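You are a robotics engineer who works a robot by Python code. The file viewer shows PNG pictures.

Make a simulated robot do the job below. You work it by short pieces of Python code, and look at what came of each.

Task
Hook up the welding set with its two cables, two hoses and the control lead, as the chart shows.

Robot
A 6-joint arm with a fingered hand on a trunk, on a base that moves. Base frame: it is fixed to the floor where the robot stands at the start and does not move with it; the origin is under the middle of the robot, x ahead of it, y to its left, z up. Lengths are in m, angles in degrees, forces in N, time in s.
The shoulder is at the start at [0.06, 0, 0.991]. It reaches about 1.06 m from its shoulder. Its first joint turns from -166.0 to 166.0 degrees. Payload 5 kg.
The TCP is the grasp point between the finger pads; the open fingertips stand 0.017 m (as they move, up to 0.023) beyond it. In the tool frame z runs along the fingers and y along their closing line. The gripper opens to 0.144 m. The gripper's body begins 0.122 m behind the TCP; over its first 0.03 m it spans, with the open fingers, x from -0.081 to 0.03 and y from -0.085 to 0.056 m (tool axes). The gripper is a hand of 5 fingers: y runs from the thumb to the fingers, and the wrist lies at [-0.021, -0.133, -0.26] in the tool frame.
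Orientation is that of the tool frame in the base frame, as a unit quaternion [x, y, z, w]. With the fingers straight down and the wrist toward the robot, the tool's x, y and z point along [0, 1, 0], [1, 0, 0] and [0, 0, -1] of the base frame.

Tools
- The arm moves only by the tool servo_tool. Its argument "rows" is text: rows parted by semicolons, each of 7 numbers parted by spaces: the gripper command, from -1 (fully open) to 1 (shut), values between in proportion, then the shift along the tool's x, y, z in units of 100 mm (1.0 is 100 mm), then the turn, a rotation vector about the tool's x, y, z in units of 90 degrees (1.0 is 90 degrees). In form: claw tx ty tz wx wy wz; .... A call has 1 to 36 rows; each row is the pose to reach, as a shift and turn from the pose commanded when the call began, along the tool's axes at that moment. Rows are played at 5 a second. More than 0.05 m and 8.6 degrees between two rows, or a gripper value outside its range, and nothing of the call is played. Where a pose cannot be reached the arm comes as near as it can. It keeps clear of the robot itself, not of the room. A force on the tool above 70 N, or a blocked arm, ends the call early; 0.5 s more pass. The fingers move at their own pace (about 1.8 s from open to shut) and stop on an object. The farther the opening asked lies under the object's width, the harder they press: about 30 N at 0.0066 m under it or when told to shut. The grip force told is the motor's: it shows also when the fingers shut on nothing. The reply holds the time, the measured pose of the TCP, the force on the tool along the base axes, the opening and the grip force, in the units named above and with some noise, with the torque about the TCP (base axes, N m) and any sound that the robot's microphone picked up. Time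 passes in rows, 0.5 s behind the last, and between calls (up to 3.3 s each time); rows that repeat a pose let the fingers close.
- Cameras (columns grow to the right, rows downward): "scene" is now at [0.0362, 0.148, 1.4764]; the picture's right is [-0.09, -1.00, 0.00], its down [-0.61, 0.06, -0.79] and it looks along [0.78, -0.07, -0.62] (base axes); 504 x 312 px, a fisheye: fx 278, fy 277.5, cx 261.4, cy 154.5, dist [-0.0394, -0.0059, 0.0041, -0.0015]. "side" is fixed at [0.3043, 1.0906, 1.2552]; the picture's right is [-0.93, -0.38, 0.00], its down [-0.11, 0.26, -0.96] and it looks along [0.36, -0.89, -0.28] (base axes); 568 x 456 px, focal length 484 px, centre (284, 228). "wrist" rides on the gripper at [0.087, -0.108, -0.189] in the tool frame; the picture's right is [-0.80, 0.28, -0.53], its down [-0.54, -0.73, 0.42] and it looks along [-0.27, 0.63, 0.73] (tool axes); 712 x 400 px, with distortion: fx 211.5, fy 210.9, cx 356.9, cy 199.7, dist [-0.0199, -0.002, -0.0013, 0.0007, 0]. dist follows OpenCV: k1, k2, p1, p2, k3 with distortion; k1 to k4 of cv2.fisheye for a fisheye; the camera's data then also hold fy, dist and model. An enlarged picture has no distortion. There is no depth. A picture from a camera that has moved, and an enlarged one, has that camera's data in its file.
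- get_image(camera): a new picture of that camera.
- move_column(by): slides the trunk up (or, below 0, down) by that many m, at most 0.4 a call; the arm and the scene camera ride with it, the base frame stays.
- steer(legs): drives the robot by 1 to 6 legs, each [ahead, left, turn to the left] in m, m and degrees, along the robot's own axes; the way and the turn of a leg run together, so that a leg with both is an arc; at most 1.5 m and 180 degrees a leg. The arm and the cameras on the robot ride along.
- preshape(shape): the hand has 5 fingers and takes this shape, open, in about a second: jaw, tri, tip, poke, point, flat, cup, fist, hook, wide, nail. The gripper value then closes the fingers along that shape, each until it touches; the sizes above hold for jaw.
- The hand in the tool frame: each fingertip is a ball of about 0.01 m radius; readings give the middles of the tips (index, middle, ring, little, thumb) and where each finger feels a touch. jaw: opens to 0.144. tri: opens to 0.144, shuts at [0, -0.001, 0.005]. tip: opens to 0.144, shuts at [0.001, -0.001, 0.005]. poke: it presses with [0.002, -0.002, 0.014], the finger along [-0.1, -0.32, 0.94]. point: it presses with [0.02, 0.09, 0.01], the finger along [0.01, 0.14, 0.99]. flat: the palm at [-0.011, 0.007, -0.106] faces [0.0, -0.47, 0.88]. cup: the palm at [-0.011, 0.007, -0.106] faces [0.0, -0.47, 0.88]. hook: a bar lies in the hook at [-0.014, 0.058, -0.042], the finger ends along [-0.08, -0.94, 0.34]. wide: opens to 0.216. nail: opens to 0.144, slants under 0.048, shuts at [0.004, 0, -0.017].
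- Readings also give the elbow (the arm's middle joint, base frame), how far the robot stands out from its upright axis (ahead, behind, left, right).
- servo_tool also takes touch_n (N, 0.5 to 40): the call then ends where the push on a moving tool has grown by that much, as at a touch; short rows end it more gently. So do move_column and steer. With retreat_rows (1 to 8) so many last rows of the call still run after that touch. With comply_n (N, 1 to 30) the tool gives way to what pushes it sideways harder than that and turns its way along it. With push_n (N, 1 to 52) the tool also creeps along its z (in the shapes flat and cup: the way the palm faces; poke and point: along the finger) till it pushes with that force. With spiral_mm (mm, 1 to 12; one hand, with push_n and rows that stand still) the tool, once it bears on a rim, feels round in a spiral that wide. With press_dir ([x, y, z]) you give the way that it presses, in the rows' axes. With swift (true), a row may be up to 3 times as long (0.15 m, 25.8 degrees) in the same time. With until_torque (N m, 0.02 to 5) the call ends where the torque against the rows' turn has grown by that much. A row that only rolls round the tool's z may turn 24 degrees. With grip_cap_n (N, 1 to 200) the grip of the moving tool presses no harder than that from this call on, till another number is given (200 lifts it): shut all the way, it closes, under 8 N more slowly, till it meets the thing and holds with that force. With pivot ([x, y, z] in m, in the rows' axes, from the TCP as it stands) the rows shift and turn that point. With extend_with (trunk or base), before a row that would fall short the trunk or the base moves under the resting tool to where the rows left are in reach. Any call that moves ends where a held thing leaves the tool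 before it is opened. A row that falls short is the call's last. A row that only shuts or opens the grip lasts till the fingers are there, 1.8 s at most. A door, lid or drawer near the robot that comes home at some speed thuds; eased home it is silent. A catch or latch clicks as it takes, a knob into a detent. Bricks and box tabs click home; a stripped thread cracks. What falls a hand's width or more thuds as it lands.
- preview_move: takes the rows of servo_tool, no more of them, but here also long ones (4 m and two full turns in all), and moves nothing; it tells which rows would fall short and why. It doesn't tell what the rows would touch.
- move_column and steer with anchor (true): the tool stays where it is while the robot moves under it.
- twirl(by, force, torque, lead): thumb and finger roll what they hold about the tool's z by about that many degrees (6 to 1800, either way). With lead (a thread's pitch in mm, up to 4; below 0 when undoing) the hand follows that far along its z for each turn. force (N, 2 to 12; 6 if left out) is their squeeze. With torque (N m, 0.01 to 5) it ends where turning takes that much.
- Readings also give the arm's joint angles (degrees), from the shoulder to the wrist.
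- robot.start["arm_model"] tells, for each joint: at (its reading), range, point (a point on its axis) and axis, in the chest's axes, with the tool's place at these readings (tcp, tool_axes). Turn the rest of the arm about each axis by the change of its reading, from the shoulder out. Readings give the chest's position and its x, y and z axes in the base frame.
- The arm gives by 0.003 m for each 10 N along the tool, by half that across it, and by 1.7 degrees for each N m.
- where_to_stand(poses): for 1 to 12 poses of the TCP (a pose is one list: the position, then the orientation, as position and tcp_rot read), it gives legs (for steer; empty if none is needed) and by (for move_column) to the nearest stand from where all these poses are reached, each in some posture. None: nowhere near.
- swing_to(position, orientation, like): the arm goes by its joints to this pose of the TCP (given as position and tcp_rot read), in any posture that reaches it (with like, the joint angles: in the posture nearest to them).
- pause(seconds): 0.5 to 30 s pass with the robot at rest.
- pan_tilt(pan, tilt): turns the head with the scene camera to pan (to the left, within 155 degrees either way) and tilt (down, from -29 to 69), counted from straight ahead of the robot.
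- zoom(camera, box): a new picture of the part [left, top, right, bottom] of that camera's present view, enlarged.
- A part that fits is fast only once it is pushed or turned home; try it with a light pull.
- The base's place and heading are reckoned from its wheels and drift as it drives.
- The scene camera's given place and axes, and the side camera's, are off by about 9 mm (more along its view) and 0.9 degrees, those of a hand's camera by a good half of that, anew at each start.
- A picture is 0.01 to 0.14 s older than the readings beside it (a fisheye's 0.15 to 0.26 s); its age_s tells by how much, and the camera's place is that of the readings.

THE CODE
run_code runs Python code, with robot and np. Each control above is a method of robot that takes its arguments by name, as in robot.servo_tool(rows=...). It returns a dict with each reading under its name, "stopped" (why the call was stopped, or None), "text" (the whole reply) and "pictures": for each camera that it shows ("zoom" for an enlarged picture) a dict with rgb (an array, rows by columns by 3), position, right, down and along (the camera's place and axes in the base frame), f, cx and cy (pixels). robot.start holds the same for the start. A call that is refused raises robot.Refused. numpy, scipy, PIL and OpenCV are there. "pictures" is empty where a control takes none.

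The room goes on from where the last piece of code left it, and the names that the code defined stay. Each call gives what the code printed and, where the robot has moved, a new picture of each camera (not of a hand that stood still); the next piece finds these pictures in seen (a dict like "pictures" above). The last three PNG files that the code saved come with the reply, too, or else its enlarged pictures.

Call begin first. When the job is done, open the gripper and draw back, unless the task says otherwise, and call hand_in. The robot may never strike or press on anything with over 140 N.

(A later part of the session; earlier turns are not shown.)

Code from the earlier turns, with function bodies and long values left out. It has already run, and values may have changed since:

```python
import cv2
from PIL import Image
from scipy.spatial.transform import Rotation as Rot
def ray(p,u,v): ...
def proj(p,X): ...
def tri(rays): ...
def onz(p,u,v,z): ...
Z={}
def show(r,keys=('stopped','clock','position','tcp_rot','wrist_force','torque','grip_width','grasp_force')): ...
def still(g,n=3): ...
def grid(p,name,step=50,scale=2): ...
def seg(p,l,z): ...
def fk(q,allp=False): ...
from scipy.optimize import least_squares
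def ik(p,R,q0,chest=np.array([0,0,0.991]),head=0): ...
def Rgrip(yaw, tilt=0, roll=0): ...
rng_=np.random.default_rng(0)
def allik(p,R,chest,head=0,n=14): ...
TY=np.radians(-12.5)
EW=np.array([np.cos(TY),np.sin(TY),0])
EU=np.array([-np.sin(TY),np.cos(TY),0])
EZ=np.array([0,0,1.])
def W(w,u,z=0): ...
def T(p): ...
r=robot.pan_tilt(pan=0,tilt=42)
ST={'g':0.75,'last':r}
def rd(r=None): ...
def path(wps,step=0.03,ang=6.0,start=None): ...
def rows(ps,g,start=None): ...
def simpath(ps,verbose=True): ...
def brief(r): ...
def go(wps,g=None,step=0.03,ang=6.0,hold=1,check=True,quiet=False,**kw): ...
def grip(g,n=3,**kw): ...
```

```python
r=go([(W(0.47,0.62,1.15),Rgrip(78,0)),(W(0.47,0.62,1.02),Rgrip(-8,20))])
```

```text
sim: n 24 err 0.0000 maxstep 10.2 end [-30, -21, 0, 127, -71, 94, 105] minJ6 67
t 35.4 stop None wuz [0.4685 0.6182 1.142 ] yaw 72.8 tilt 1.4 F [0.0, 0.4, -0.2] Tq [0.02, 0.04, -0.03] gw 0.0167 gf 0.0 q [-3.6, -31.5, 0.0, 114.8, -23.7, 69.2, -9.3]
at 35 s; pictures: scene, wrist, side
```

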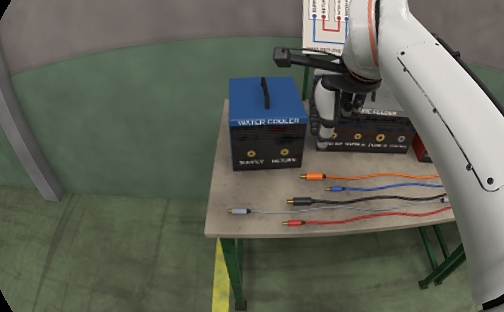

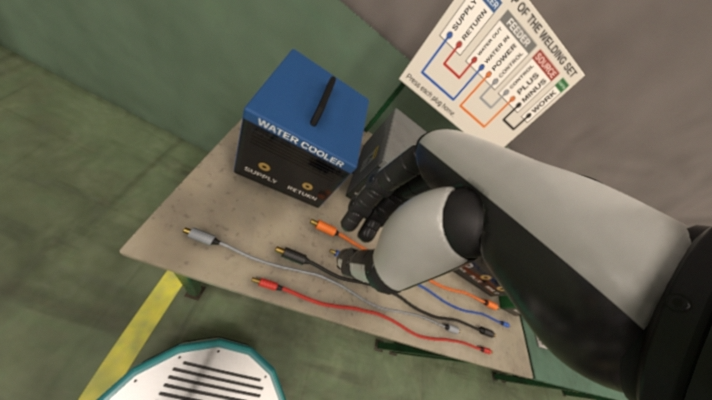

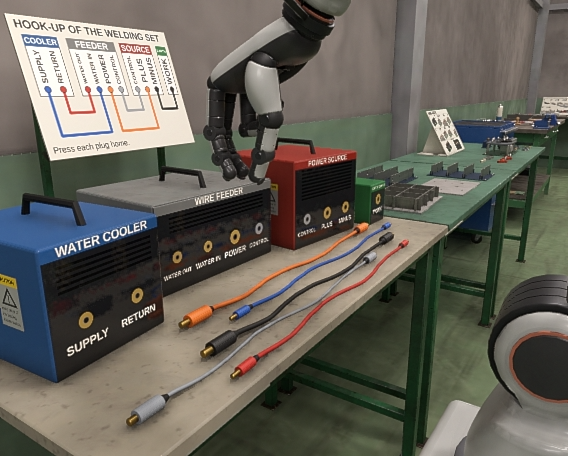

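```python
print(r['text'])
print(robot.preview_move(rows=rows(path([(W(0.52,0.66,1.02),Rgrip(-8,20))]),0.75))['text'])
```

```text
clock: 35.4
position: [0.5912, 0.5021, 1.142]
tcp_rot: [0.805, 0.593, 0.015, 0.0]
wrist_force: [0.0, 0.4, -0.2]
torque: [0.02, 0.04, -0.03]
grip_width: 0.0167
grasp_force: 0.0
shape: tri
fingertips: [[0.0123, 0.0189, 0.004], [-0.0116, 0.019, 0.0044], [-0.0355, -0.0105, -0.0773], [-0.0504, -0.0127, -0.0869], [0.0004, -0.0192, 0.005]]
joint angles: [-3.6, -31.5, 0.0, 114.8, -23.7, 69.2, -9.3]
elbow: [0.0528, 0.5771, 1.3128]
out of reach, approached as far as the arm can: row 11 (row 11: the arm would meet the robot's body; short by 0.01 m and 7.0 degrees)
joints allow a turn about the tool's z of: [110.0, -110.0]
trunk travel left (down, up): [-0.4, 0.19]
robot x, y, heading: [0.1453, 0.5636, -12.5]
stands out: [0.524, 0.319, 0.319, 0.319]
chest position: [0.1455, 0.5692, 0.9907]
chest axes: [[0.9764, -0.2158, 0.0], [0.2158, 0.9764, -0.0004], [0.0, 0.0004, 1.0]]
head pan, tilt: [0.0, 41.9]
would fall short: row 1, 2, 3, 4, 5, 6, 7, 8, 9, 10, 11, 12, 13, 14 (row 1: the arm would meet the robot's body; short by 0.01 m and 6.0 degrees; another posture of the arm reaches the last pose; with extend_with the robot looks for a place from which the rows are in reach)
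fingertips at the last pose, as now bent (base frame): [[0.661, 0.512, 1.02], [0.639, 0.515, 1.012], [0.593, 0.551, 1.082], [0.576, 0.555, 1.085], [0.655, 0.552, 1.016]]
at 35 s; pictures: scene, wrist, side
```

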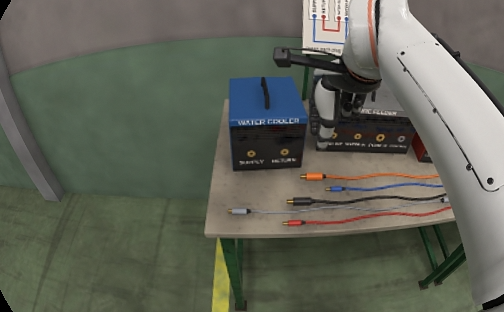

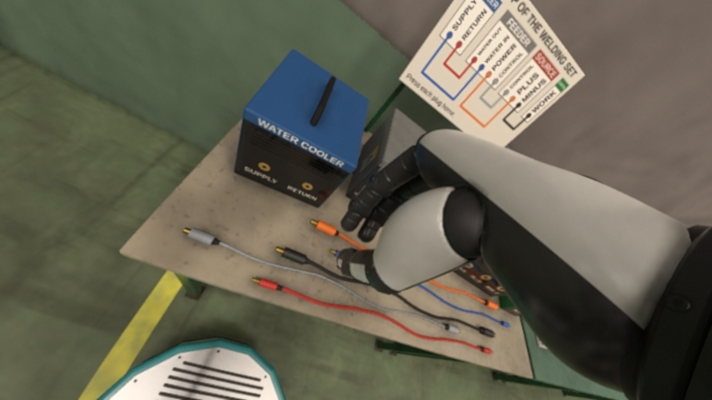

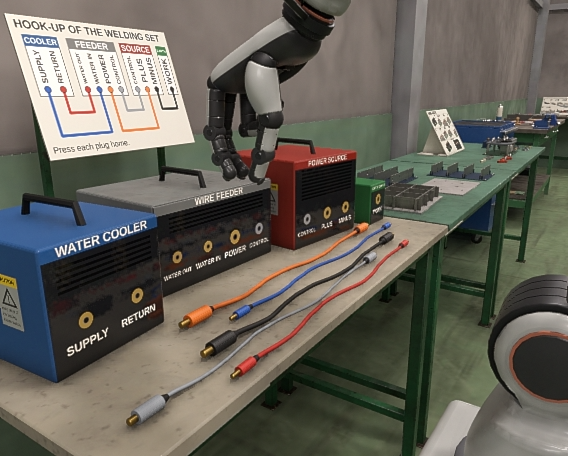

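```python
def go(wps,g=None,step=0.03,ang=6.0,hold=1,check=True,quiet=False,**kw):
    if g is not None: ST['g']=g
    ps=path(wps,step,ang)
    if check:
        Q,e,d=simpath(ps,verbose=not quiet)
        if e>0.004 or d>35: raise RuntimeError('path bad %g %g'%(e,d))
        sub=ps if len(ps)<=36 else [ps[int(round(i))] for i in np.linspace(0,len(ps)-1,36)]
        t=robot.preview_move(rows=rows(sub,ST['g']))['text']
        if 'fall short' in t and not t.startswith('no '): raise RuntimeError(t)
    ps=ps+[ps[-1]]*hold
    while ps:
        n=len(ps) if len(ps)<=36 else min(36,len(ps)-4)
        chunk,ps=ps[:n],ps[n:]
        r=robot.servo_tool(rows=rows(chunk,ST['g']),**kw);rd(r)
        if 'out of reach' in r['text']: brief(r);raise RuntimeError(r['text'])
        if r['stopped']: break
    if not quiet or r['stopped']: brief(r)
    return r
print(robot.preview_move(rows=rows(path([(W(0.54,0.62,1.13),None)]),0.75))['text'])
SOCK={'SUPPLY':[0.82,0.6023,0.9236],'RETURN':[0.8057,0.5034,0.9237],'WOUT':[0.8516,0.3204,0.9226],'WIN':[0.8294,0.237,0.9221],'POWER':[0.8072,0.1545,0.9222],'FCTRL':[0.7856,0.0715,0.9221],'SCTRL':[0.7052,-0.0518,0.9214],'PLUS':[0.6767,-0.1352,0.9208],'MINUS':[0.6476,-0.2179,0.9208],'WORK':[0.5818,-0.3563,0.9202]}
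SOCK={k:np.array(v) for k,v in SOCK.items()}
SYAW={'SUPPLY':-8.2,'RETURN':-8.2,'WOUT':-14.9,'WIN':-14.9,'POWER':-14.9,'FCTRL':-14.9,'SCTRL':-19.1,'PLUS':-19.1,'MINUS':-19.1,'WORK':-19}
def nvec(yaw): return np.array([np.cos(np.radians(yaw)),np.sin(np.radians(yaw)),0])
SZ={'scene':(504,312),'wrist':(712,400),'side':(568,456)}
def zoomat(cam,X,half,base=None):
    base=base or robot.get_image(camera=cam)['pictures'][cam]
    u,v=proj(base,X)[0];w,h=SZ[cam]
    hx=half;hy=half*(h/w if cam!='scene' else 1)
    u=np.clip(u,hx,w-hx);v=np.clip(v,hy,h-hy)
    return robot.zoom(camera=cam,box=[int(round(u-hx)),int(round(v-hy)),int(round(u+hx)),int(round(v+hy))])['pictures']['zoom']
def rectify(p,X,e1,e2,half,res):
    a=np.arange(-half,half,res)+res/2
    G=X+a[None,:,None]*e1+a[:,None,None]*e2
    uv=proj(p,G.reshape(-1,3)).reshape(len(a),len(a),2).astype(np.float32)
    return cv2.remap(np.ascontiguousarray(p['rgb']),uv[...,0]-0.5*0,uv[...,1]-0.5*0,cv2.INTER_LINEAR),a
def findring(p,name,X=None,half=0.035):
    X=SOCK[name] if X is None else X
    n=nvec(SYAW[name]);e1=np.cross(n,EZ);e2=-EZ
    im,a=rectify(p,X,e1,e2,half,0.0002)
    f=cv2.GaussianBlur(im,(0,0),1.2).astype(float)
    ch=f.mean(2) if 'CTRL' in name else (f[...,0]+f[...,1])/2-f[...,2]*0.8
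    lo=np.percentile(ch,35);hi=np.percentile(ch,95.5)
    m=(ch>(lo+hi)/2).astype(np.uint8)
    cs,_=cv2.findContours(m,cv2.RETR_EXTERNAL,cv2.CHAIN_APPROX_NONE)
    best=None
    for c in cs:
        if len(c)<120: continue
        (cx,cy),(A,B),_=cv2.fitEllipse(c)
        rr=np.linalg.norm(c[:,0]-[cx,cy],axis=1)
        if not(85<A<190 and B<190 and B/A<1.18 and rr.std()/rr.mean()<0.05):continue
        d=np.hypot(cx-len(a)/2,cy-len(a)/2)
        if best is None or d<best[0]:best=(d,cx,cy,A,B)
    if best is None:return None,im
    _,cx,cy,A,B=best
    P=X+(a[0]+cx*0.0002)*e1+(a[0]+cy*0.0002)*e2
    cv2.circle(im,(int(cx),int(cy)),int((A+B)/4),(255,0,0),1)
    return (proj(p,P)[0],(A+B)/2*0.0002),im
OBS=[]
def observe(cam,names,epoch=0,half=None):
    base=robot.get_image(camera=cam)['pictures'][cam];ims=[];w,h=SZ[cam]
    for nme in names:
        X=SOCK[nme]
        if (X-base['position'])@base['along']<0.05: continue
        u,v=proj(base,X)[0]
        if not(10<u<w-10 and 10<v<h-10):continue
        p=zoomat(cam,X,half or {'wrist':70,'side':48,'scene':42}[cam],base)
        o,im=findring(p,nme)
        if o is not None:
            OBS.append(dict(cam=cam,name=nme,uv=o[0],p={k:v for k,v in p.items() if k!='rgb'},epoch=epoch,pose=rd()))
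        cv2.putText(im,nme+(' %.1f'%(o[1]*1000) if o else ' --'),(5,25),0,0.8,(0,255,0),2);ims.append(cv2.resize(im,(175,175)))
    return ims
def sheet(ims,name='sheet.png',n=8):
    ims=list(ims)
    while len(ims)%n and len(ims)>n: ims.append(np.zeros_like(ims[0]))
    Image.fromarray(np.vstack([np.hstack(ims[i:i+n]) for i in range(0,len(ims),n)])).save(name)
ims=observe('side',list(SOCK))+observe('scene',['SUPPLY','RETURN','WIN','POWER','FCTRL'])+observe('wrist',['SUPPLY','RETURN'])
sheet(ims)
```

```text
every row is in reach
fingertips at the last pose, as now bent (base frame): [[0.684, 0.495, 1.126], [0.677, 0.472, 1.126], [0.641, 0.458, 1.208], [0.634, 0.443, 1.217], [0.643, 0.495, 1.126]]
at 35 s; pictures: scene, wrist, side, sheet.png
```

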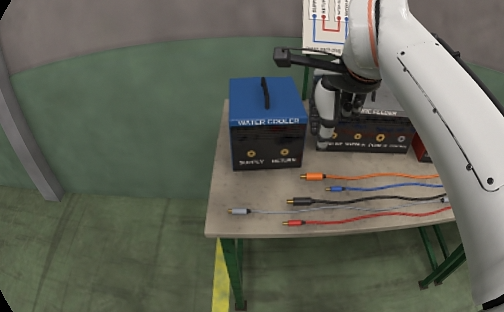

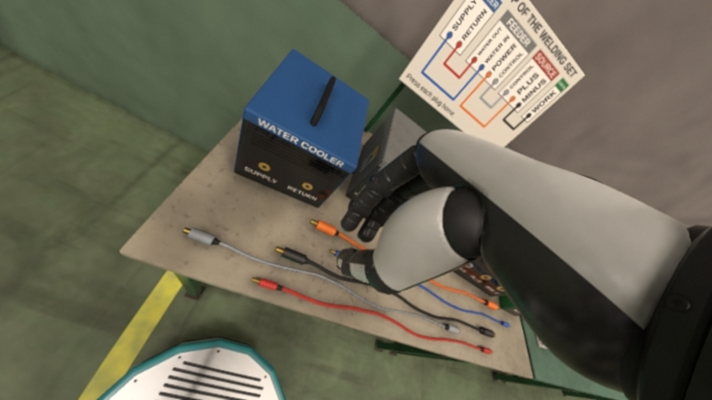

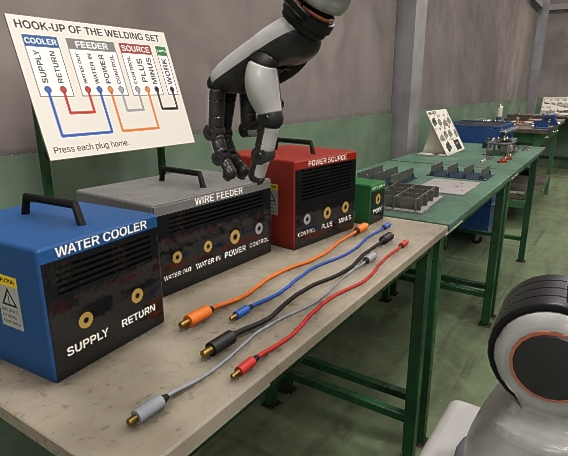

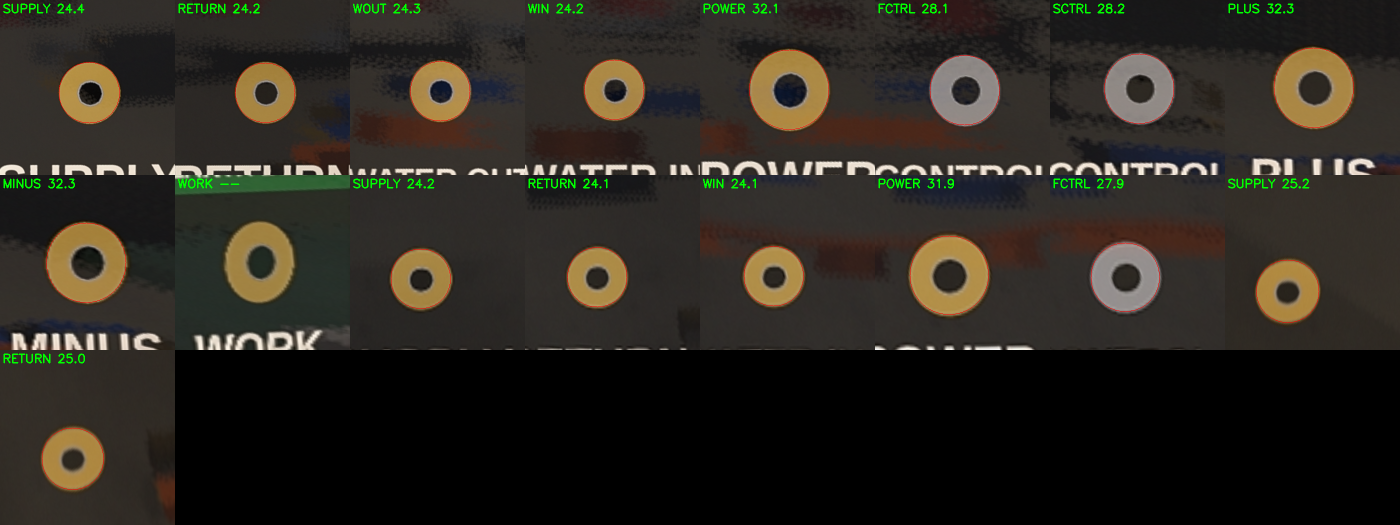

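```python
SYAW['WORK']=-23.5
ims=[]
r=go([(W(0.56,0.62,1.12),None)]); ims+=observe('wrist',['SUPPLY','RETURN'])
r=go([(W(0.56,0.64,1.08),Rgrip(35,10))]); ims+=observe('wrist',['SUPPLY','RETURN','WOUT','WIN'])
r=go([(W(0.55,0.72,1.0),Rgrip(-8,22))]); ims+=observe('wrist',['SUPPLY','RETURN','WOUT','WIN','POWER'])
sheet(ims)
```

```text
sim: n 4 err 0.0000 maxstep 3.6 end [-3, -17, 0, 108, -21, 61, -6] minJ6 61
t 36.8 stop None wuz [0.5624 0.6208 1.1202] yaw 73.1 tilt 1.1 F [0.7, -0.2, 0.0] Tq [-0.03, -0.06, -0.01] gw 0.0167 gf 0.1 q [-3.0, -17.2, 0.0, 107.5, -21.1, 60.9, -6.8]
sim: n 7 err 0.0000 maxstep 9.6 end [-16, -16, 0, 113, -50, 69, 53] minJ6 60
t 38.6 stop None wuz [0.5572 0.6391 1.0799] yaw 34.9 tilt 9.8 F [0.2, 0.1, 0.2] Tq [-0.03, 0.01, 0.0] gw 0.0167 gf 0.0 q [-15.7, -16.4, 0.0, 113.0, -50.0, 68.9, 53.2]
sim: n 8 err 0.0000 maxstep 10.0 end [-37, -1, 0, 112, -71, 94, 115] minJ6 69
t 40.7 stop None wuz [0.5519 0.7213 1.0011] yaw -8.2 tilt 22.3 F [0.5, 0.8, 0.1] Tq [-0.02, 0.03, 0.01] gw 0.0167 gf 0.0 q [-36.9, -0.8, 0.0, 111.9, -71.3, 93.8, 114.8]
at 41 s; pictures: scene, wrist, side, sheet.png
```

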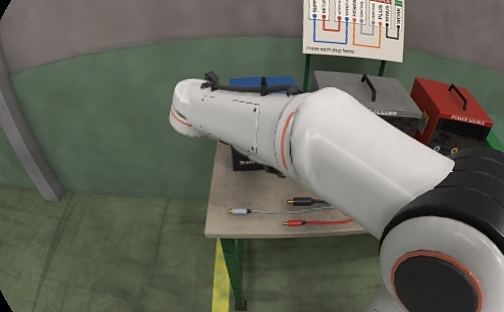

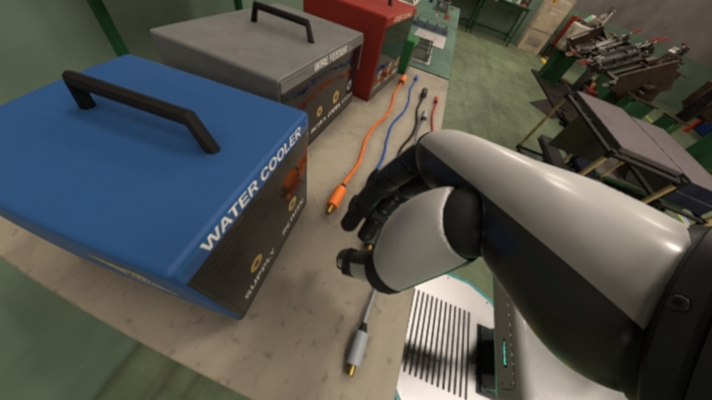

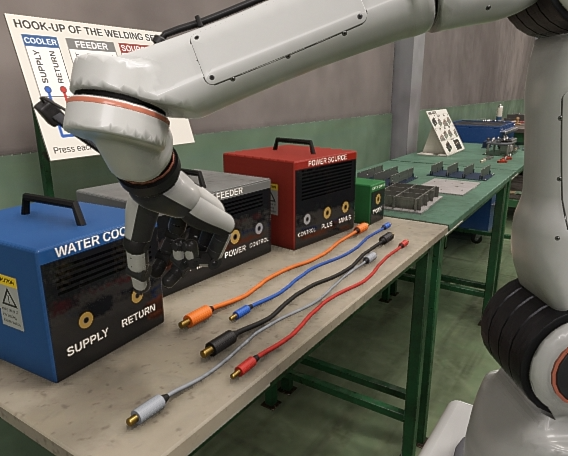

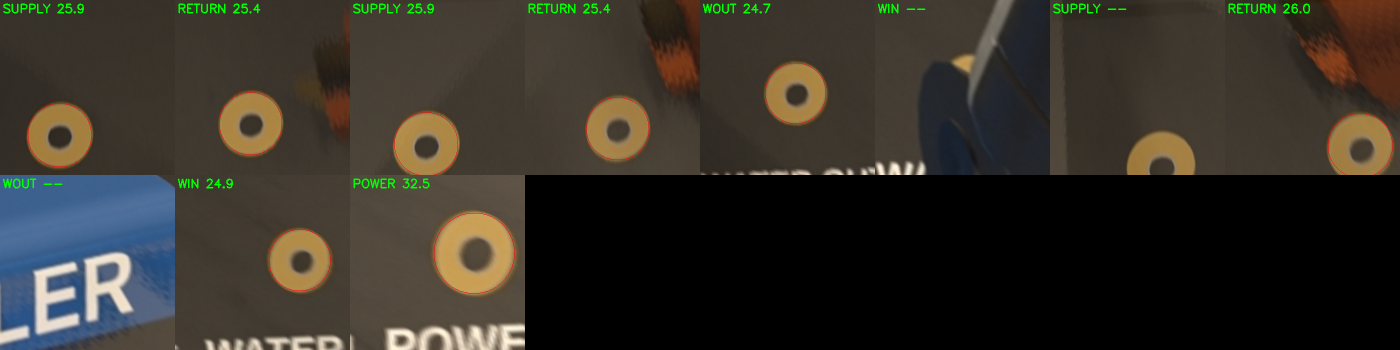

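```python
CAL={'wrist':np.zeros(6),'scene':np.zeros(6),'side':np.zeros(6)}
def corr(p,cam,c=None):
    c=CAL[cam] if c is None else c
    M=np.stack([p['right'],p['down'],p['along']],1);u_,_,v_=np.linalg.svd(M);M=u_@v_
    M2=M@Rot.from_rotvec(c[:3]).as_matrix()
    q=dict(p);q['position']=np.array(p['position'])+M@c[3:];q['right'],q['down'],q['along']=M2.T
    return q
def pin(p,X):
    d=np.asarray(X)-p['position'];z=d@p['along']
    return np.array([p['f']*(d@p['right'])/z+p['cx'],p['f']*(d@p['down'])/z+p['cy']])
def bundle(verbose=True):
    names=list(SOCK);S0=np.array([SOCK[k] for k in names])
    def res(x):
        S=x[:30].reshape(10,3);C={'wrist':x[30:36],'scene':x[36:42],'side':x[42:48]};R=[]
        for o in OBS:
            p=corr(o['p'],o['cam'],C[o['cam']]);X=S[names.index(o['name'])]
            d=np.linalg.norm(X-p['position'])
            R+=list((pin(p,X)-o['uv'])/p['f']*((X-p['position'])@p['along'])/({'wrist':0.0006,'side':0.0003,'scene':0.001}[o['cam']]))
        for c,k in (('wrist',.6),('scene',1),('side',1.5)):
            R+=list(C[c][:3]/(0.012*k))+list(C[c][3:]/(0.007*k))
        R+=list((S-S0).ravel()/0.05)
        R+=list((S[:,2]-S[:,2].mean())/0.0005)
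        return np.array(R)
    x0=np.r_[S0.ravel(),CAL['wrist'],CAL['scene'],CAL['side']]
    o=least_squares(res,x0,loss='soft_l1',f_scale=2.0)
    for i,k in enumerate(names):SOCK[k]=o.x[3*i:3*i+3]
    CAL['wrist'],CAL['scene'],CAL['side']=o.x[30:36],o.x[36:42],o.x[42:48]
    if verbose:
        cov=np.linalg.inv(o.jac.T@o.jac);sd=np.sqrt(np.diag(cov))
        for i,k in enumerate(names):print(k,SOCK[k],T(SOCK[k]),sd[3*i:3*i+3]*1000)
        print({k:(np.round(np.degrees(v[:3]),2),np.round(v[3:]*1000,1)) for k,v in CAL.items()})
        rr=o.fun[:2*len(OBS)].reshape(-1,2)
        for c in CAL:
            e=np.array([np.linalg.norm(rr[i]) for i,ob in enumerate(OBS) if ob['cam']==c]);print(c,len(e),np.round(e,1))
def observe(cam,names,epoch=0,half=None):
    base=corr(robot.get_image(camera=cam)['pictures'][cam],cam);ims=[];w,h=SZ[cam]
    for nme in names:
        X=SOCK[nme]
        if (X-base['position'])@base['along']<0.05: continue
        u,v=proj(base,X)[0]
        if not(10<u<w-10 and 10<v<h-10):continue
        p=zoomat(cam,X,half or {'wrist':60,'side':48,'scene':42}[cam],base)
        o,im=findring(corr(p,cam),nme)
        if o is not None:
            OBS.append(dict(cam=cam,name=nme,uv=o[0],p={k:v for k,v in p.items() if k!='rgb'},epoch=epoch,pose=rd()))
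        cv2.putText(im,nme+(' %.1f'%(o[1]*1000) if o else ' --'),(5,25),0,0.8,(0,255,0),2);ims.append(cv2.resize(im,(175,175)))
    return ims
bundle()
ims=observe('wrist',['SUPPLY','RETURN'])+observe('side',['WORK'])
r=go([(W(0.56,0.60,0.96),Rgrip(-10,15))]); ims+=observe('wrist',['SUPPLY','RETURN','WOUT','WIN','POWER','FCTRL'])
r=go([(W(0.60,0.38,0.97),Rgrip(-15,18))]); ims+=observe('wrist',['WOUT','WIN','POWER','FCTRL','SCTRL','PLUS','MINUS'])
r=go([(W(0.55,0.15,0.99),Rgrip(-15,25))]); ims+=observe('wrist',['POWER','FCTRL','SCTRL','PLUS','MINUS','WORK'])
sheet(ims)
```

```text
SUPPLY [0.8032 0.6073 0.9277] [0.6527 0.7668 0.9277] [1.0626 0.9577 3.5048]
RETURN [0.791  0.5084 0.9276] [0.6622 0.6675 0.9276] [0.8012 0.9813 3.4663]
WOUT [0.8384 0.3263 0.9274] [0.7479 0.5    0.9274] [1.1945 1.6232 3.4915]
WIN [0.8175 0.2434 0.9277] [0.7455 0.4145 0.9277] [1.5593 2.2895 3.5509]
POWER [0.7968 0.16   0.9277] [0.7433 0.3287 0.9277] [1.8184 2.8432 3.5385]
FCTRL [0.7762 0.0766 0.9277] [0.7412 0.2428 0.9277] [2.3512 3.7832 3.5282]
SCTRL [ 0.6983 -0.0491  0.9276] [0.6924 0.1032 0.9276] [3.1834 6.6765 3.5317]
PLUS [ 0.6707 -0.1331  0.9276] [0.6836 0.0152 0.9276] [3.5733 8.3136 3.5315]
MINUS [ 0.6431 -0.2174  0.9276] [ 0.6749 -0.0731  0.9276] [ 3.938  10.1604  3.5312]
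WORK [ 0.5818 -0.3563  0.9276] [ 0.6451 -0.2219  0.9276] [50.     50.      3.5327]
{'wrist': (array([-0.4 ,  0.07, -0.01]), array([1.6, 3.4, 1.9])), 'scene': (array([-0.1 ,  0.39, -0.55]), array([-0.4,  1.6, -6.4])), 'side': (array([ 0.42, -0.1 , -0.2 ]), array([7.7, 4.4, 2. ]))}
wrist 10 [0.3 0.4 0.6 0.2 0.3 0.1 0.5 0.2 0.1 0.3]
scene 5 [0.4 0.3 0.1 0.2 0.3]
side 9 [0.1 0.1 0.4 0.1 0.  0.1 0.  0.  0. ]
sim: n 5 err 0.0000 maxstep 3.5 end [-20, -2, 0, 118, -67, 83, 106] minJ6 83
t 42.8 stop None wuz [0.5593 0.6006 0.9581] yaw -9.8 tilt 14.8 F [0.4, -0.2, 0.3] Tq [-0.04, 0.03, -0.03] gw 0.0167 gf 0.1 q [-20.1, -2.4, 0.0, 117.7, -66.3, 82.7, 105.9]
sim: n 8 err 0.0000 maxstep 3.8 end [9, 0, 0, 114, -62, 62, 97] minJ6 62
t 45.0 stop None wuz [0.5999 0.3785 0.9712] yaw -15.2 tilt 17.7 F [-0.4, 0.3, -1.4] Tq [0.0, -0.01, -0.01] gw 0.0167 gf 0.0 q [9.5, 0.5, 0.0, 113.4, -61.5, 62.6, 95.7]
sim: n 8 err 0.0000 maxstep 4.3 end [40, 4, 0, 109, -42, 34, 75] minJ6 34
t 47.8 stop None wuz [0.5501 0.1516 0.9907] yaw -15.0 tilt 25.1 F [0.2, -0.2, 0.7] Tq [0.04, 0.01, -0.01] gw 0.0167 gf 0.1 q [40.2, 3.7, 0.0, 109.3, -42.3, 34.4, 75.9]
at 48 s; pictures: scene, wrist, side, sheet.png
```

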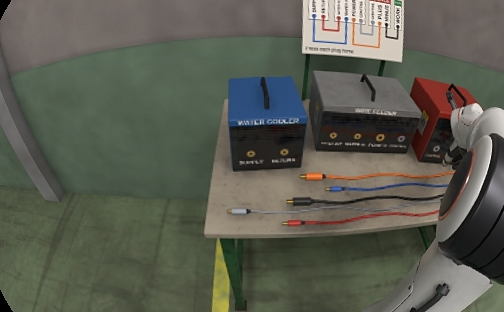

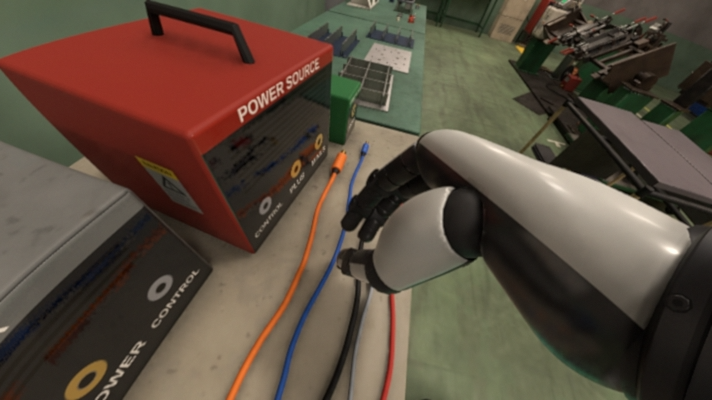

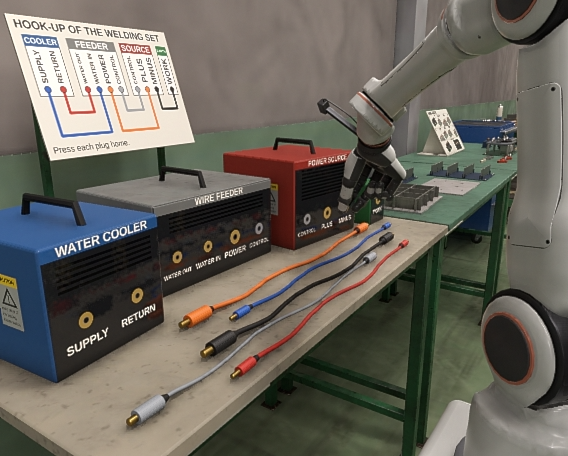

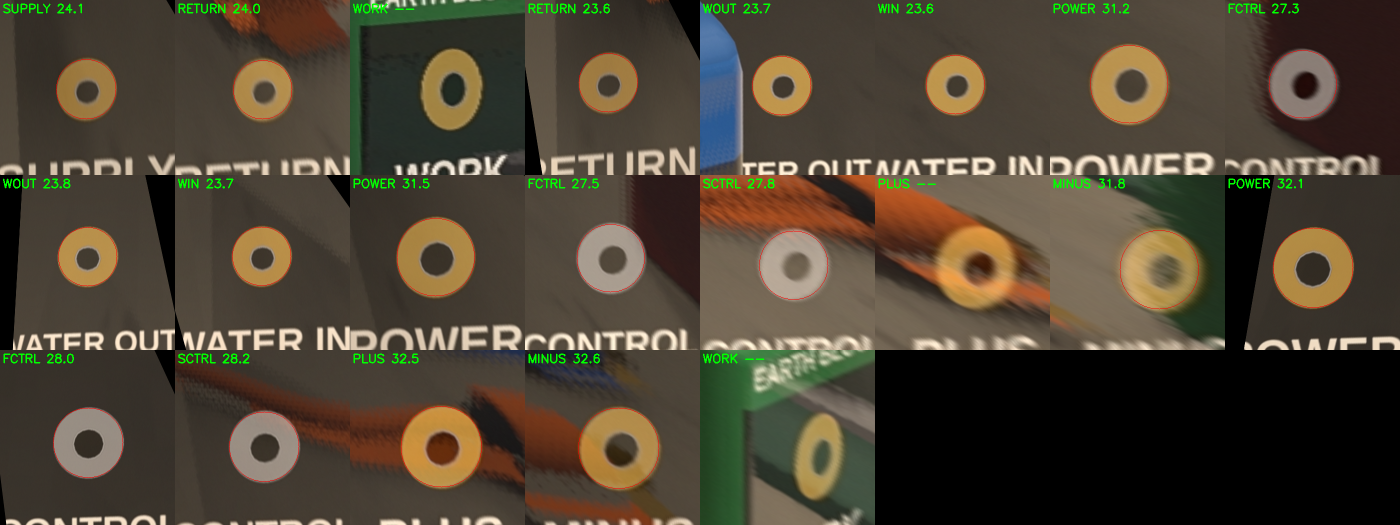

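```python
SYAW['WORK']=-12
ims=observe('wrist',['WORK'])+observe('side',['WORK'])
r=go([(W(0.53,-0.08,1.0),Rgrip(-25,22))]); ims+=observe('wrist',['SCTRL','PLUS','MINUS','WORK'])
r=go([(W(0.55,0.15,0.99),Rgrip(-15,25)),(W(0.6,0.35,1.0),Rgrip(10,10))]); ims+=observe('wrist',['WOUT','WIN','POWER','FCTRL','SCTRL'])
r=go([(W(0.6,0.45,0.97),Rgrip(75,5))]); ims+=observe('wrist',['SUPPLY','RETURN','WOUT','WIN','POWER'])
sheet(ims);bundle()
for a,b in (('SUPPLY','RETURN'),('WOUT','FCTRL'),('SCTRL','MINUS')):
    d=SOCK[a]-SOCK[b];print(a,np.linalg.norm(d),np.degrees(np.arctan2(d[1],d[0]))-90)
```

```text
sim: n 8 err 0.0000 maxstep 6.6 end [54, 31, 0, 70, -35, 48, 55] minJ6 34
t 49.9 stop None wuz [ 0.5305 -0.0807  0.9992] yaw -24.9 tilt 22.0 F [-0.6, 0.1, 0.1] Tq [-0.02, -0.04, 0.0] gw 0.0167 gf 0.1 q [54.5, 31.3, 0.0, 69.6, -34.2, 47.7, 54.4]
sim: n 15 err 0.0000 maxstep 7.0 end [18, -2, 0, 110, -45, 51, 57] minJ6 35
t 54.0 stop None wuz [0.6004 0.3499 0.9987] yaw 9.8 tilt 9.9 F [0.2, -1.3, -0.6] Tq [-0.01, 0.0, 0.01] gw 0.0167 gf 0.1 q [18.5, -1.3, 0.0, 110.0, -45.6, 50.9, 57.3]
sim: n 11 err 0.0000 maxstep 11.6 end [24, -2, 0, 114, 17, 43, -49] minJ6 36
t 56.6 stop None wuz [0.6002 0.4493 0.9711] yaw 75.5 tilt 4.5 F [0.3, 0.2, 0.6] Tq [0.0, 0.01, 0.01] gw 0.0167 gf 0.1 q [24.0, -1.8, 0.0, 113.8, 16.3, 43.4, -49.2]
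SUPPLY [0.8047 0.6069 0.9225] [0.6542 0.7666 0.9225] [0.4042 0.5292 1.6628]
RETURN [0.7921 0.5078 0.9224] [0.6634 0.6672 0.9224] [0.3564 0.4988 1.6462]
WOUT [0.8399 0.3248 0.9219] [0.7497 0.4989 0.9219] [0.4215 0.5069 1.6834]
WIN [0.819  0.2411 0.922 ] [0.7474 0.4126 0.922 ] [0.4392 0.6081 1.6946]
POWER [0.7979 0.1577 0.9221] [0.7449 0.3267 0.9221] [0.4176 0.5769 1.678 ]
FCTRL [0.777  0.0743 0.9221] [0.7425 0.2407 0.9221] [0.4375 0.6442 1.6743]
SCTRL [ 0.6979 -0.0497  0.9224] [0.6921 0.1025 0.9224] [0.4532 0.8509 1.662 ]
PLUS [ 0.67   -0.1335  0.9222] [0.683  0.0146 0.9222] [0.5301 0.7194 1.678 ]
MINUS [ 0.642  -0.2165  0.9226] [ 0.6737 -0.0724  0.9226] [0.5735 1.2881 1.7013]
WORK [ 0.5818 -0.3563  0.9222] [ 0.6451 -0.2219  0.9222] [50.     50.      1.7275]
{'wrist': (array([-0.38, -0.13,  0.24]), array([0.9, 5.7, 6.9])), 'scene': (array([-0.22,  0.37, -0.51]), array([ 0.1,  2.7, -5.5])), 'side': (array([ 0.38, -0.1 , -0.13]), array([7.9, 8.3, 1. ]))}
wrist 37 [0.2 0.6 0.6 0.2 0.5 0.3 1.2 0.9 0.7 0.6 0.8 0.6 1.1 0.9 1.2 1.  1.  1.2 0.8 0.8 0.9 1.  2.3 0.7 0.8 0.8 1.3 1.4 2.2 1.  0.7 0.8 1.  0.5 1.1 0.7 0.7]
scene 5 [0.3 0.3 0.2 0.3 0.3]
side 9 [0.3 0.2 0.6 0.1 0.2 0.3 0.2 0.7 0.1]
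SUPPLY 0.09989691512006951 -7.215456025434477
WOUT 0.25824287325921724 -14.08724168674506
SCTRL 0.17590422439626122 -18.523754118790848
at 57 s; pictures: scene, wrist, side, sheet.png
```

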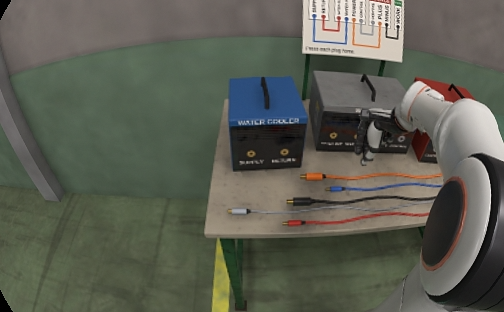

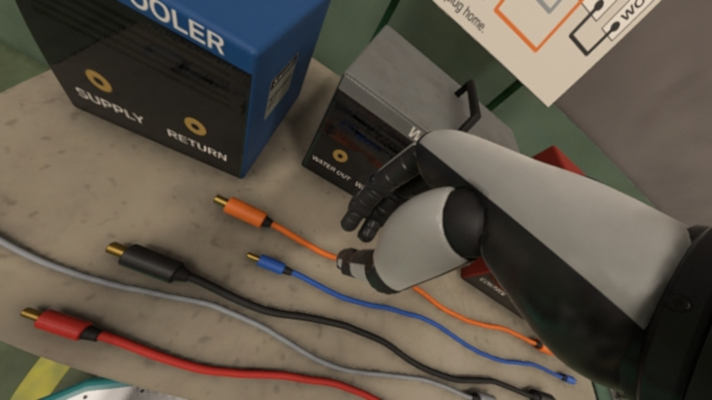

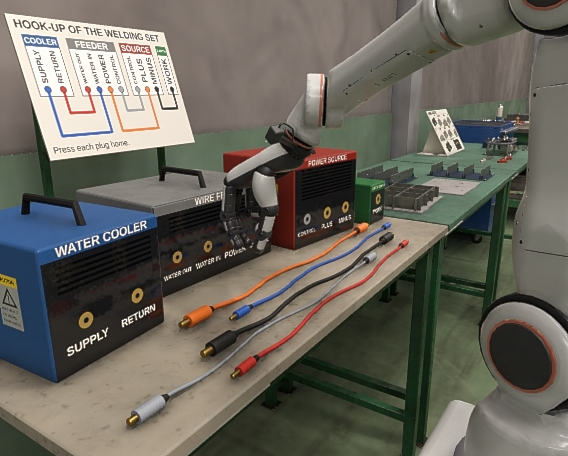

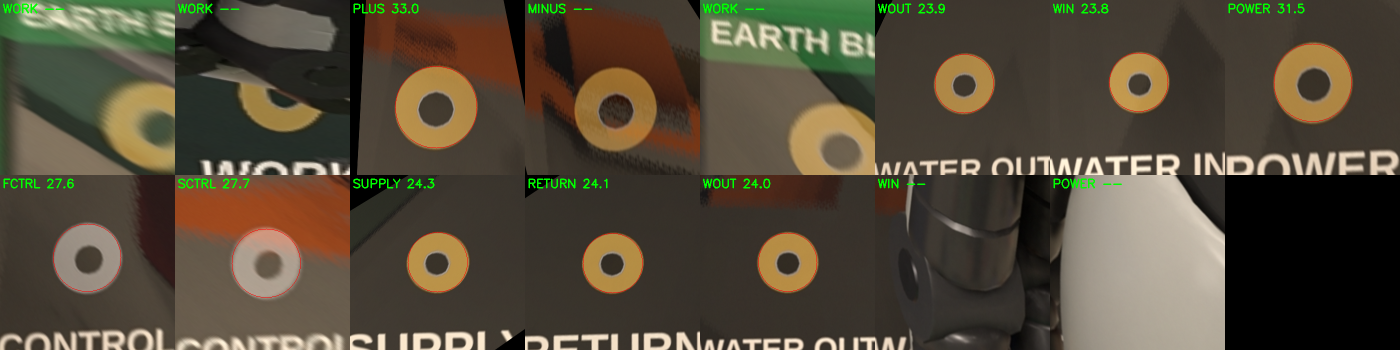

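```python
SYAW.update(SUPPLY=-7.2,RETURN=-7.2,WOUT=-14.1,WIN=-14.1,POWER=-14.1,FCTRL=-14.1,SCTRL=-18.5,PLUS=-18.5,MINUS=-18.5)
DIM={'hose':[0.008,0.036,0.004,0.016],'pow':[0.012,0.052,0.006,0.018],'ctl':[0.010,0.044,0.005,0.012]}
from scipy.ndimage import map_coordinates
def axv(yaw,pitch):
    y,p=np.radians(yaw),np.radians(pitch);return np.array([np.cos(y)*np.cos(p),np.sin(y)*np.cos(p),np.sin(p)])
def pinN(p,X):
    d=np.asarray(X)-p['position'];z=d@p['along']
    return np.stack([p['f']*(d@p['right'])/z+p['cx'],p['f']*(d@p['down'])/z+p['cy']],-1)
TH=np.linspace(0,2*np.pi,48,endpoint=False)
def parts(P,a,dim):
    Rb,L,rp,Lp=dim;e1=np.cross(a,EZ);e1/=np.linalg.norm(e1);e2=np.cross(a,e1)
    C=np.cos(TH)[:,None]*e1+np.sin(TH)[:,None]*e2
    def rings(l): return np.vstack([P+a*s_+C*r_ for s_,r_ in l])
    ch=0.0012
    return [rings([(0,Rb-ch),(-ch,Rb),(-L+ch,Rb),(-L,Rb-ch)]),rings([(0,rp),(Lp-0.001,rp),(Lp,rp-0.001)]),rings([(-L,Rb*0.68),(-L-0.011,Rb*0.45)])]
def outline(p,P,a,dim,sp=5):
    pr=[pinN(p,x) for x in parts(P,a,dim)];H=[cv2.convexHull(x.astype(np.float32),returnPoints=False)[:,0] for x in pr]
    polys=[x[h].astype(np.float32) for x,h in zip(pr,H)];out=[]
    front=(p['position']-P)@a>0
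    for k in (0,1):
        h=H[k];pts=pr[k];cen=pts[h].mean(0);acc=0
        for i in range(len(h)):
            i0,i1=h[i],h[(i+1)%len(h)];d=pts[i1]-pts[i0];l=np.linalg.norm(d)
            if l<1e-6: continue
            n=np.array([d[1],-d[0]])/l
            if n@(pts[i0]-cen)<0:n=-n
            while acc<l:
                t=acc/l;q=pts[i0]+d*t;acc+=sp
                ins=[cv2.pointPolygonTest(polys[j],(float(q[0]),float(q[1])),True)>-1 for j in range(3)]
                if k==0 and ((ins[1] and front) or ins[2]): continue
                if k==1 and ins[0]: continue
                out.append((k,i0,i1,t,n))
            acc-=l
    return out,polys
def fingermask(r=None):
    r=r or ST['last'];p,R=rd();F=np.array(r['fingertips']);B=[]
    for i in ((0,1,4) if r['shape'] in('tri','jaw') else (0,4)):
        for t in np.linspace(0,1,8):
            sg=np.sign(F[i,1]);B.append(p+R@(F[i]+t*np.array([0,sg*0.025,-0.05])))
    return np.array(B)
def fitplug(views,P,yaw,pitch,kind,sig=(0.01,0.01,0.01,10,10),free_dim=False,occ=None,wins=(0.004,0.0025,0.0015,0.001,0.001),name='fit.png',smax=None):
    x0=np.r_[P,yaw,pitch,DIM[kind]];x=x0.copy()
    sg=np.r_[sig,[0.002]*4 if free_dim else [1e-6]*4]
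    ims=[cv2.GaussianBlur(np.ascontiguousarray(v['rgb']),(0,0),1.0).astype(float) for v in views]
    for win in wins:
        M=[]
        for v,im in zip(views,ims):
            a=axv(x[3],x[4]);o,_=outline(v,x[:3],a,x[5:]);p3=parts(x[:3],a,x[5:]);pr=[pinN(v,q) for q in p3]
            dist=(x[:3]-v['position'])@v['along'];sc=v['f']/dist;ww=max(3,win*sc);ts=np.arange(-ww,ww+.01,0.5);L=[]
            for k,i0,i1,t,n in o:
                q=pr[k][i0]*(1-t)+pr[k][i1]*t;X=p3[k][i0]*(1-t)+p3[k][i1]*t
                if not(ww<q[0]<im.shape[1]-ww and ww<q[1]<im.shape[0]-ww):continue
                if occ is not None:
                    d=X-v['position'];D=np.linalg.norm(d);d=d/D;e=occ-v['position']
                    if (np.linalg.norm(np.cross(e,d),axis=1)<0.0125).any():continue
                S=q+ts[:,None]*n
                c=np.stack([map_coordinates(im[...,j],[S[:,1],S[:,0]],order=1) for j in range(3)],1)
                c=np.log(c+25);gd=np.gradient(c,axis=0);gm=gd.mean(1,keepdims=True)
                g=np.sqrt((gm**2).sum(1)+6*((gd-gm)**2).sum(1))*np.exp(-0.5*(ts/ww)**2)
                j=g.argmax()
                if g[j]<0.012 or j in(0,len(ts)-1):continue
                L.append((k,i0,i1,t,*n,*S[j]))
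            M.append((np.array(L).reshape(-1,8),sc))
        def res(y):
            p3=parts(y[:3],axv(y[3],y[4]),y[5:]);R=[(y-x0)/sg]
            for v,(L,sc) in zip(views,M):
                if not len(L):continue
                pr=np.vstack([pinN(v,p3[0]),pinN(v,p3[1])]);off=(L[:,0]*len(p3[0])).astype(int)
                q=pr[L[:,1].astype(int)+off]*(1-L[:,3:4])+pr[L[:,2].astype(int)+off]*L[:,3:4]
                R.append(((q-L[:,6:8])*L[:,4:6]).sum(1)/sc/0.0006)
            return np.concatenate(R)
        o=least_squares(res,x,loss='cauchy',f_scale=max(0.6,win/0.002),x_scale=np.r_[[1e-3]*3,1,1,[1e-3]*4]);x=o.x
    tiles=[]
    for v,(L,sc) in zip(views,M):
        _,polys=outline(v,x[:3],axv(x[3],x[4]),x[5:]);c=pinN(v,x[:3]-axv(x[3],x[4])*x[6]*0.3);hw=0.05*sc;k=200/hw
        A=np.array([[k,0,200-k*c[0]],[0,k,170-k*c[1]]]);im=cv2.warpAffine(np.ascontiguousarray(v['rgb']),A,(400,340),flags=cv2.INTER_CUBIC)
        for pl in polys[:2]: cv2.polylines(im,[((pl@A[:,:2].T+A[:,2])*16).astype(np.int32)],True,(0,255,0),1,cv2.LINE_AA,4)
        tiles.append(im)
    if name: Image.fromarray(np.hstack(tiles)).save(name)
    print('fit wuz',T(x[:3]),'yaw %.1f pitch %.1f'%(x[3],x[4]),'dim',x[5:] if free_dim else '','n',[len(m[0]) for m in M],'inl',round(float((np.abs(o.fun[9:])<0.8).mean()),2))
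    return x
def views(X,cams=('wrist','side'),half={'wrist':70,'side':48,'scene':42}):
    V=[]
    for c in cams:
        base=corr(robot.get_image(camera=c)['pictures'][c],c);V.append(corr(zoomat(c,X,half[c],base),c))
    return V
def seed(V,X): print([np.round(pinN(v,X)) for v in V])
Pb=np.array([0.680-0.011,0.3914+0.004,0.857])
V=views(Pb,('wrist','side','scene'))
xb=fitplug(V,Pb,78.9,0,'hose',free_dim=True,wins=(0.008,0.006,0.004,0.0025,0.0015,0.001,0.001))
Po=np.array([0.7434-0.012,0.4501+0.004,0.861])
V2=views(Po,('wrist','side','scene'))
xo=fitplug(V2,Po,78.9,0,'pow',free_dim=True,wins=(0.008,0.006,0.004,0.0025,0.0015,0.001,0.001),name='fit2.png')
```

```text
fit wuz [0.5736 0.5294 0.8561] yaw 78.2 pitch -0.5 dim [0.0076 0.0341 0.0037 0.0155] n [97, 60, 42] inl 0.97
fit wuz [0.6216 0.6002 0.8598] yaw 78.0 pitch -0.3 dim [0.0117 0.0505 0.0058 0.0172] n [134, 96, 60] inl 0.99
at 57 s; pictures: fit.png, fit2.png
```

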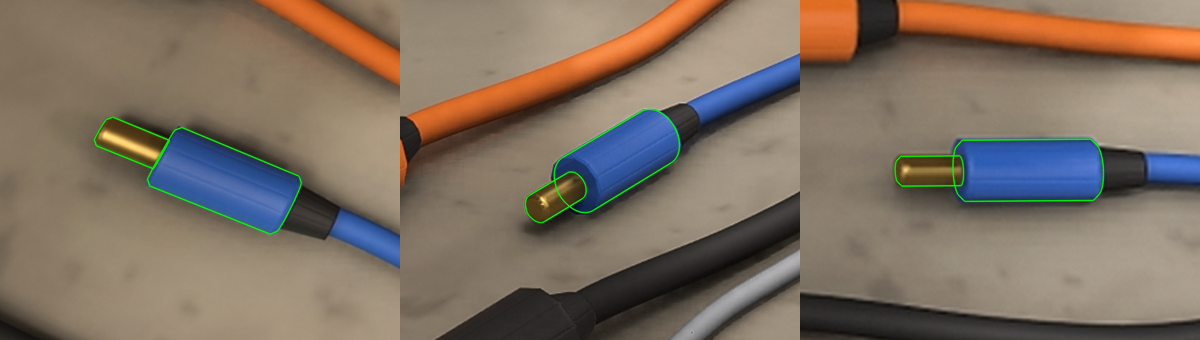

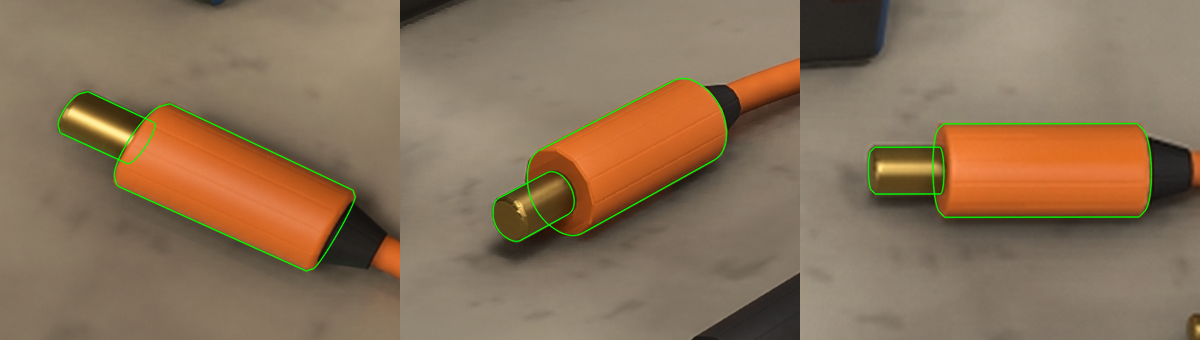

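```python
DIM['hose']=[0.0077,0.034,0.0038,0.0155];DIM['pow']=[0.0117,0.0503,0.0058,0.0174]
ZT=0.8483
r=robot.preshape(shape='tip');rd(r)
def grasp_pose(x,sback,tilt,h,rev=False):
    a=axv(x[3],0);C=x[:3]-a*sback;C=np.array([C[0],C[1],ZT+h])
    R=Rgrip(x[3],tilt) if not rev else Rgrip(x[3]+180,-tilt)
    return C-R@np.array([0,0,0.005]),R
p,R=grasp_pose(xb,0.020,20,0.035)
r=go([(p+[0,0,0.05],R),(p,R)],g=0.58,hold=4)
print(r['fingertips'])
Z['t']=zoomat('side',xb[:3],48);Z['t2']=zoomat('wrist',xb[:3],80)
```

```text
sim: n 5 err 0.0000 maxstep 6.6 end [27, 3, 0, 124, 44, 46, -74] minJ6 44
t 59.8 stop None wuz [0.5745 0.509  0.8848] yaw 78.7 tilt 20.2 F [0.15, 0.16, -0.16] Tq [-0.02, 0.01, 0.01] gw 0.0285 gf 0.0 q [27.6, 3.3, 0.0, 124.2, 44.7, 46.0, -75.1]
[[-0.0004, 0.0236, 0.0046], [-0.0124, -0.0051, -0.0669], [-0.0346, -0.0096, -0.0786], [-0.0518, -0.0122, -0.0875], [0.0, -0.0262, 0.0036]]
at 60 s; pictures: scene, wrist, side, 164_zoom.png, 166_zoom.png
```

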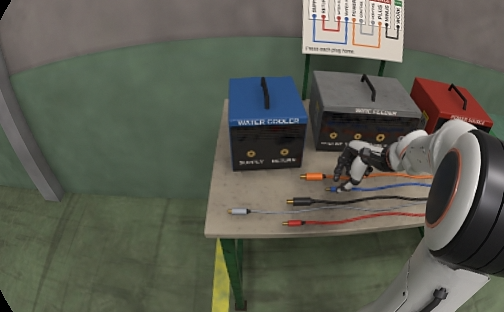

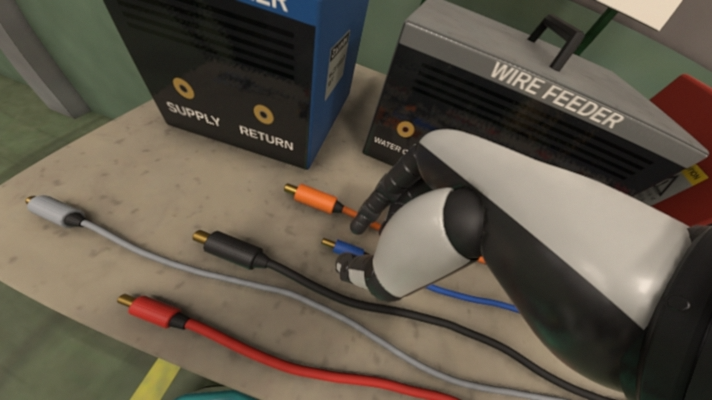

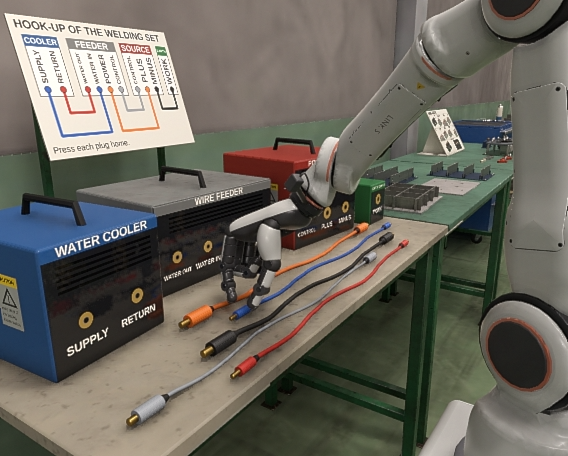

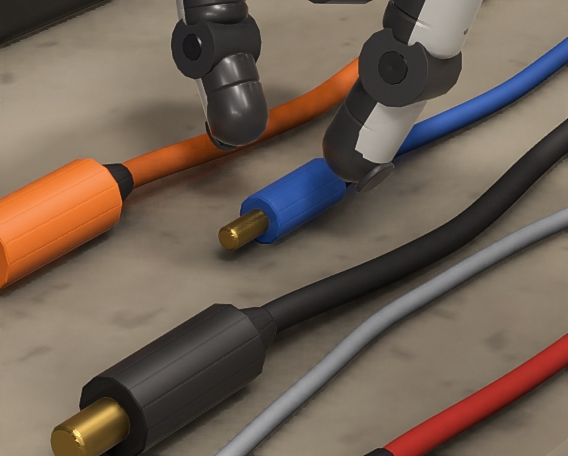

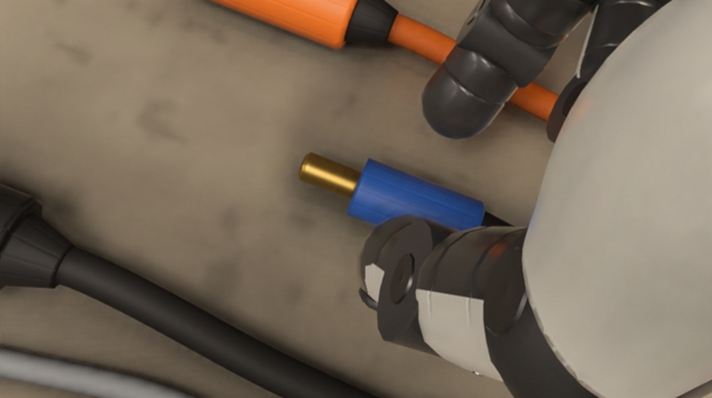

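```python
def drawtips(V,name='tips.png'):
    p,R=rd();F=np.array(ST['last']['fingertips']);tl=[]
    for v in V:
        im=np.ascontiguousarray(v['rgb']).copy()
        for i in (0,1,4):
            X=p+R@F[i];c=pinN(v,X);rr=0.01*v['f']/((X-v['position'])@v['along'])
            cv2.circle(im,(int(c[0]*16),int(c[1]*16)),int(rr*16),(0,255,0),1,cv2.LINE_AA,4)
        tl.append(cv2.resize(im,(int(im.shape[1]*400/im.shape[0]),400)))
    Image.fromarray(np.hstack(tl)).save(name)
p,R=grasp_pose(xb,0.020,20,0.018)
r=go([(p,R)],step=0.01)
p,R=grasp_pose(xb,0.020,20,0.006)
r=go([(p,R)],step=0.0015,touch_n=2.5)
print(r['text'])
pp,RR=rd();print('tip heights',[(pp+RR@np.array(f))[2]-ZT for f in r['fingertips']])
drawtips(views(xb[:3],('wrist','side')))
```

```text
sim: n 2 err 0.0000 maxstep 1.3 end [27, 5, 0, 125, 47, 44, -77] minJ6 44
t 60.8 stop None wuz [0.5734 0.5082 0.8722] yaw 78.1 tilt 20.0 F [0.2, 0.2, 0.4] Tq [0.01, -0.02, 0.0] gw 0.0288 gf 0.1 q [27.6, 4.3, 0.0, 125.2, 46.9, 44.1, -76.7]
sim: n 9 err 0.0000 maxstep 0.4 end [27, 6, 0, 126, 49, 43, -79] minJ6 43
t 62.3 stop stopped in row 5: the force on the tool changed by as much as was asked; the commanded pose now lies on the row's line, as far along as the tool got wuz [0.5736 0.5067 0.8692] yaw 78.1 tilt 19.9 F [0.1, -0.2, 1.2] Tq [0.02, 0.06, 0.02] gw 0.0298 gf 0.1 q [27.5, 4.8, 0.0, 125.2, 47.5, 43.7, -77.2]
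clock: 62.3
position: [0.6697, 0.3705, 0.8692]
tcp_rot: [0.765, 0.621, 0.134, -0.109]
wrist_force: [0.1, -0.2, 1.2]
torque: [0.02, 0.06, 0.02]
grip_width: 0.0298
grasp_force: 0.1
shape: tip
fingertips: [[0.0002, 0.0243, 0.0049], [-0.0124, -0.0051, -0.0669], [-0.0346, -0.0096, -0.0786], [-0.0518, -0.0122, -0.0875], [0.0007, -0.0271, 0.0043]]
touch: [-, -, -, -, [-0.0083, -0.0293, 0.0174]]
joint angles: [27.5, 4.8, 0.0, 125.2, 47.5, 43.7, -77.2]
elbow: [0.255, 0.5096, 1.3413]
joints allow a turn about the tool's z of: [10.0, -90.0]
trunk travel left (down, up): [-0.4, 0.19]
robot x, y, heading: [0.1453, 0.5636, -12.5]
stands out: [0.617, 0.319, 0.319, 0.319]
chest position: [0.1456, 0.5669, 0.9905]
chest axes: [[0.9764, -0.2158, -0.0006], [0.2158, 0.9764, 0.0], [0.0006, -0.0001, 1.0]]
head pan, tilt: [0.0, 41.9]
stopped in row 5: the force on the tool changed by as much as was asked; the commanded pose now lies on the row's line, as far along as the tool got
tip heights [np.float64(0.016351924197289258), np.float64(0.07959438694597687), np.float64(0.08304670266802427), np.float64(0.08556613320835449), np.float64(0.017103790835042876)]
at 62 s; pictures: scene, wrist, side, tips.png
```

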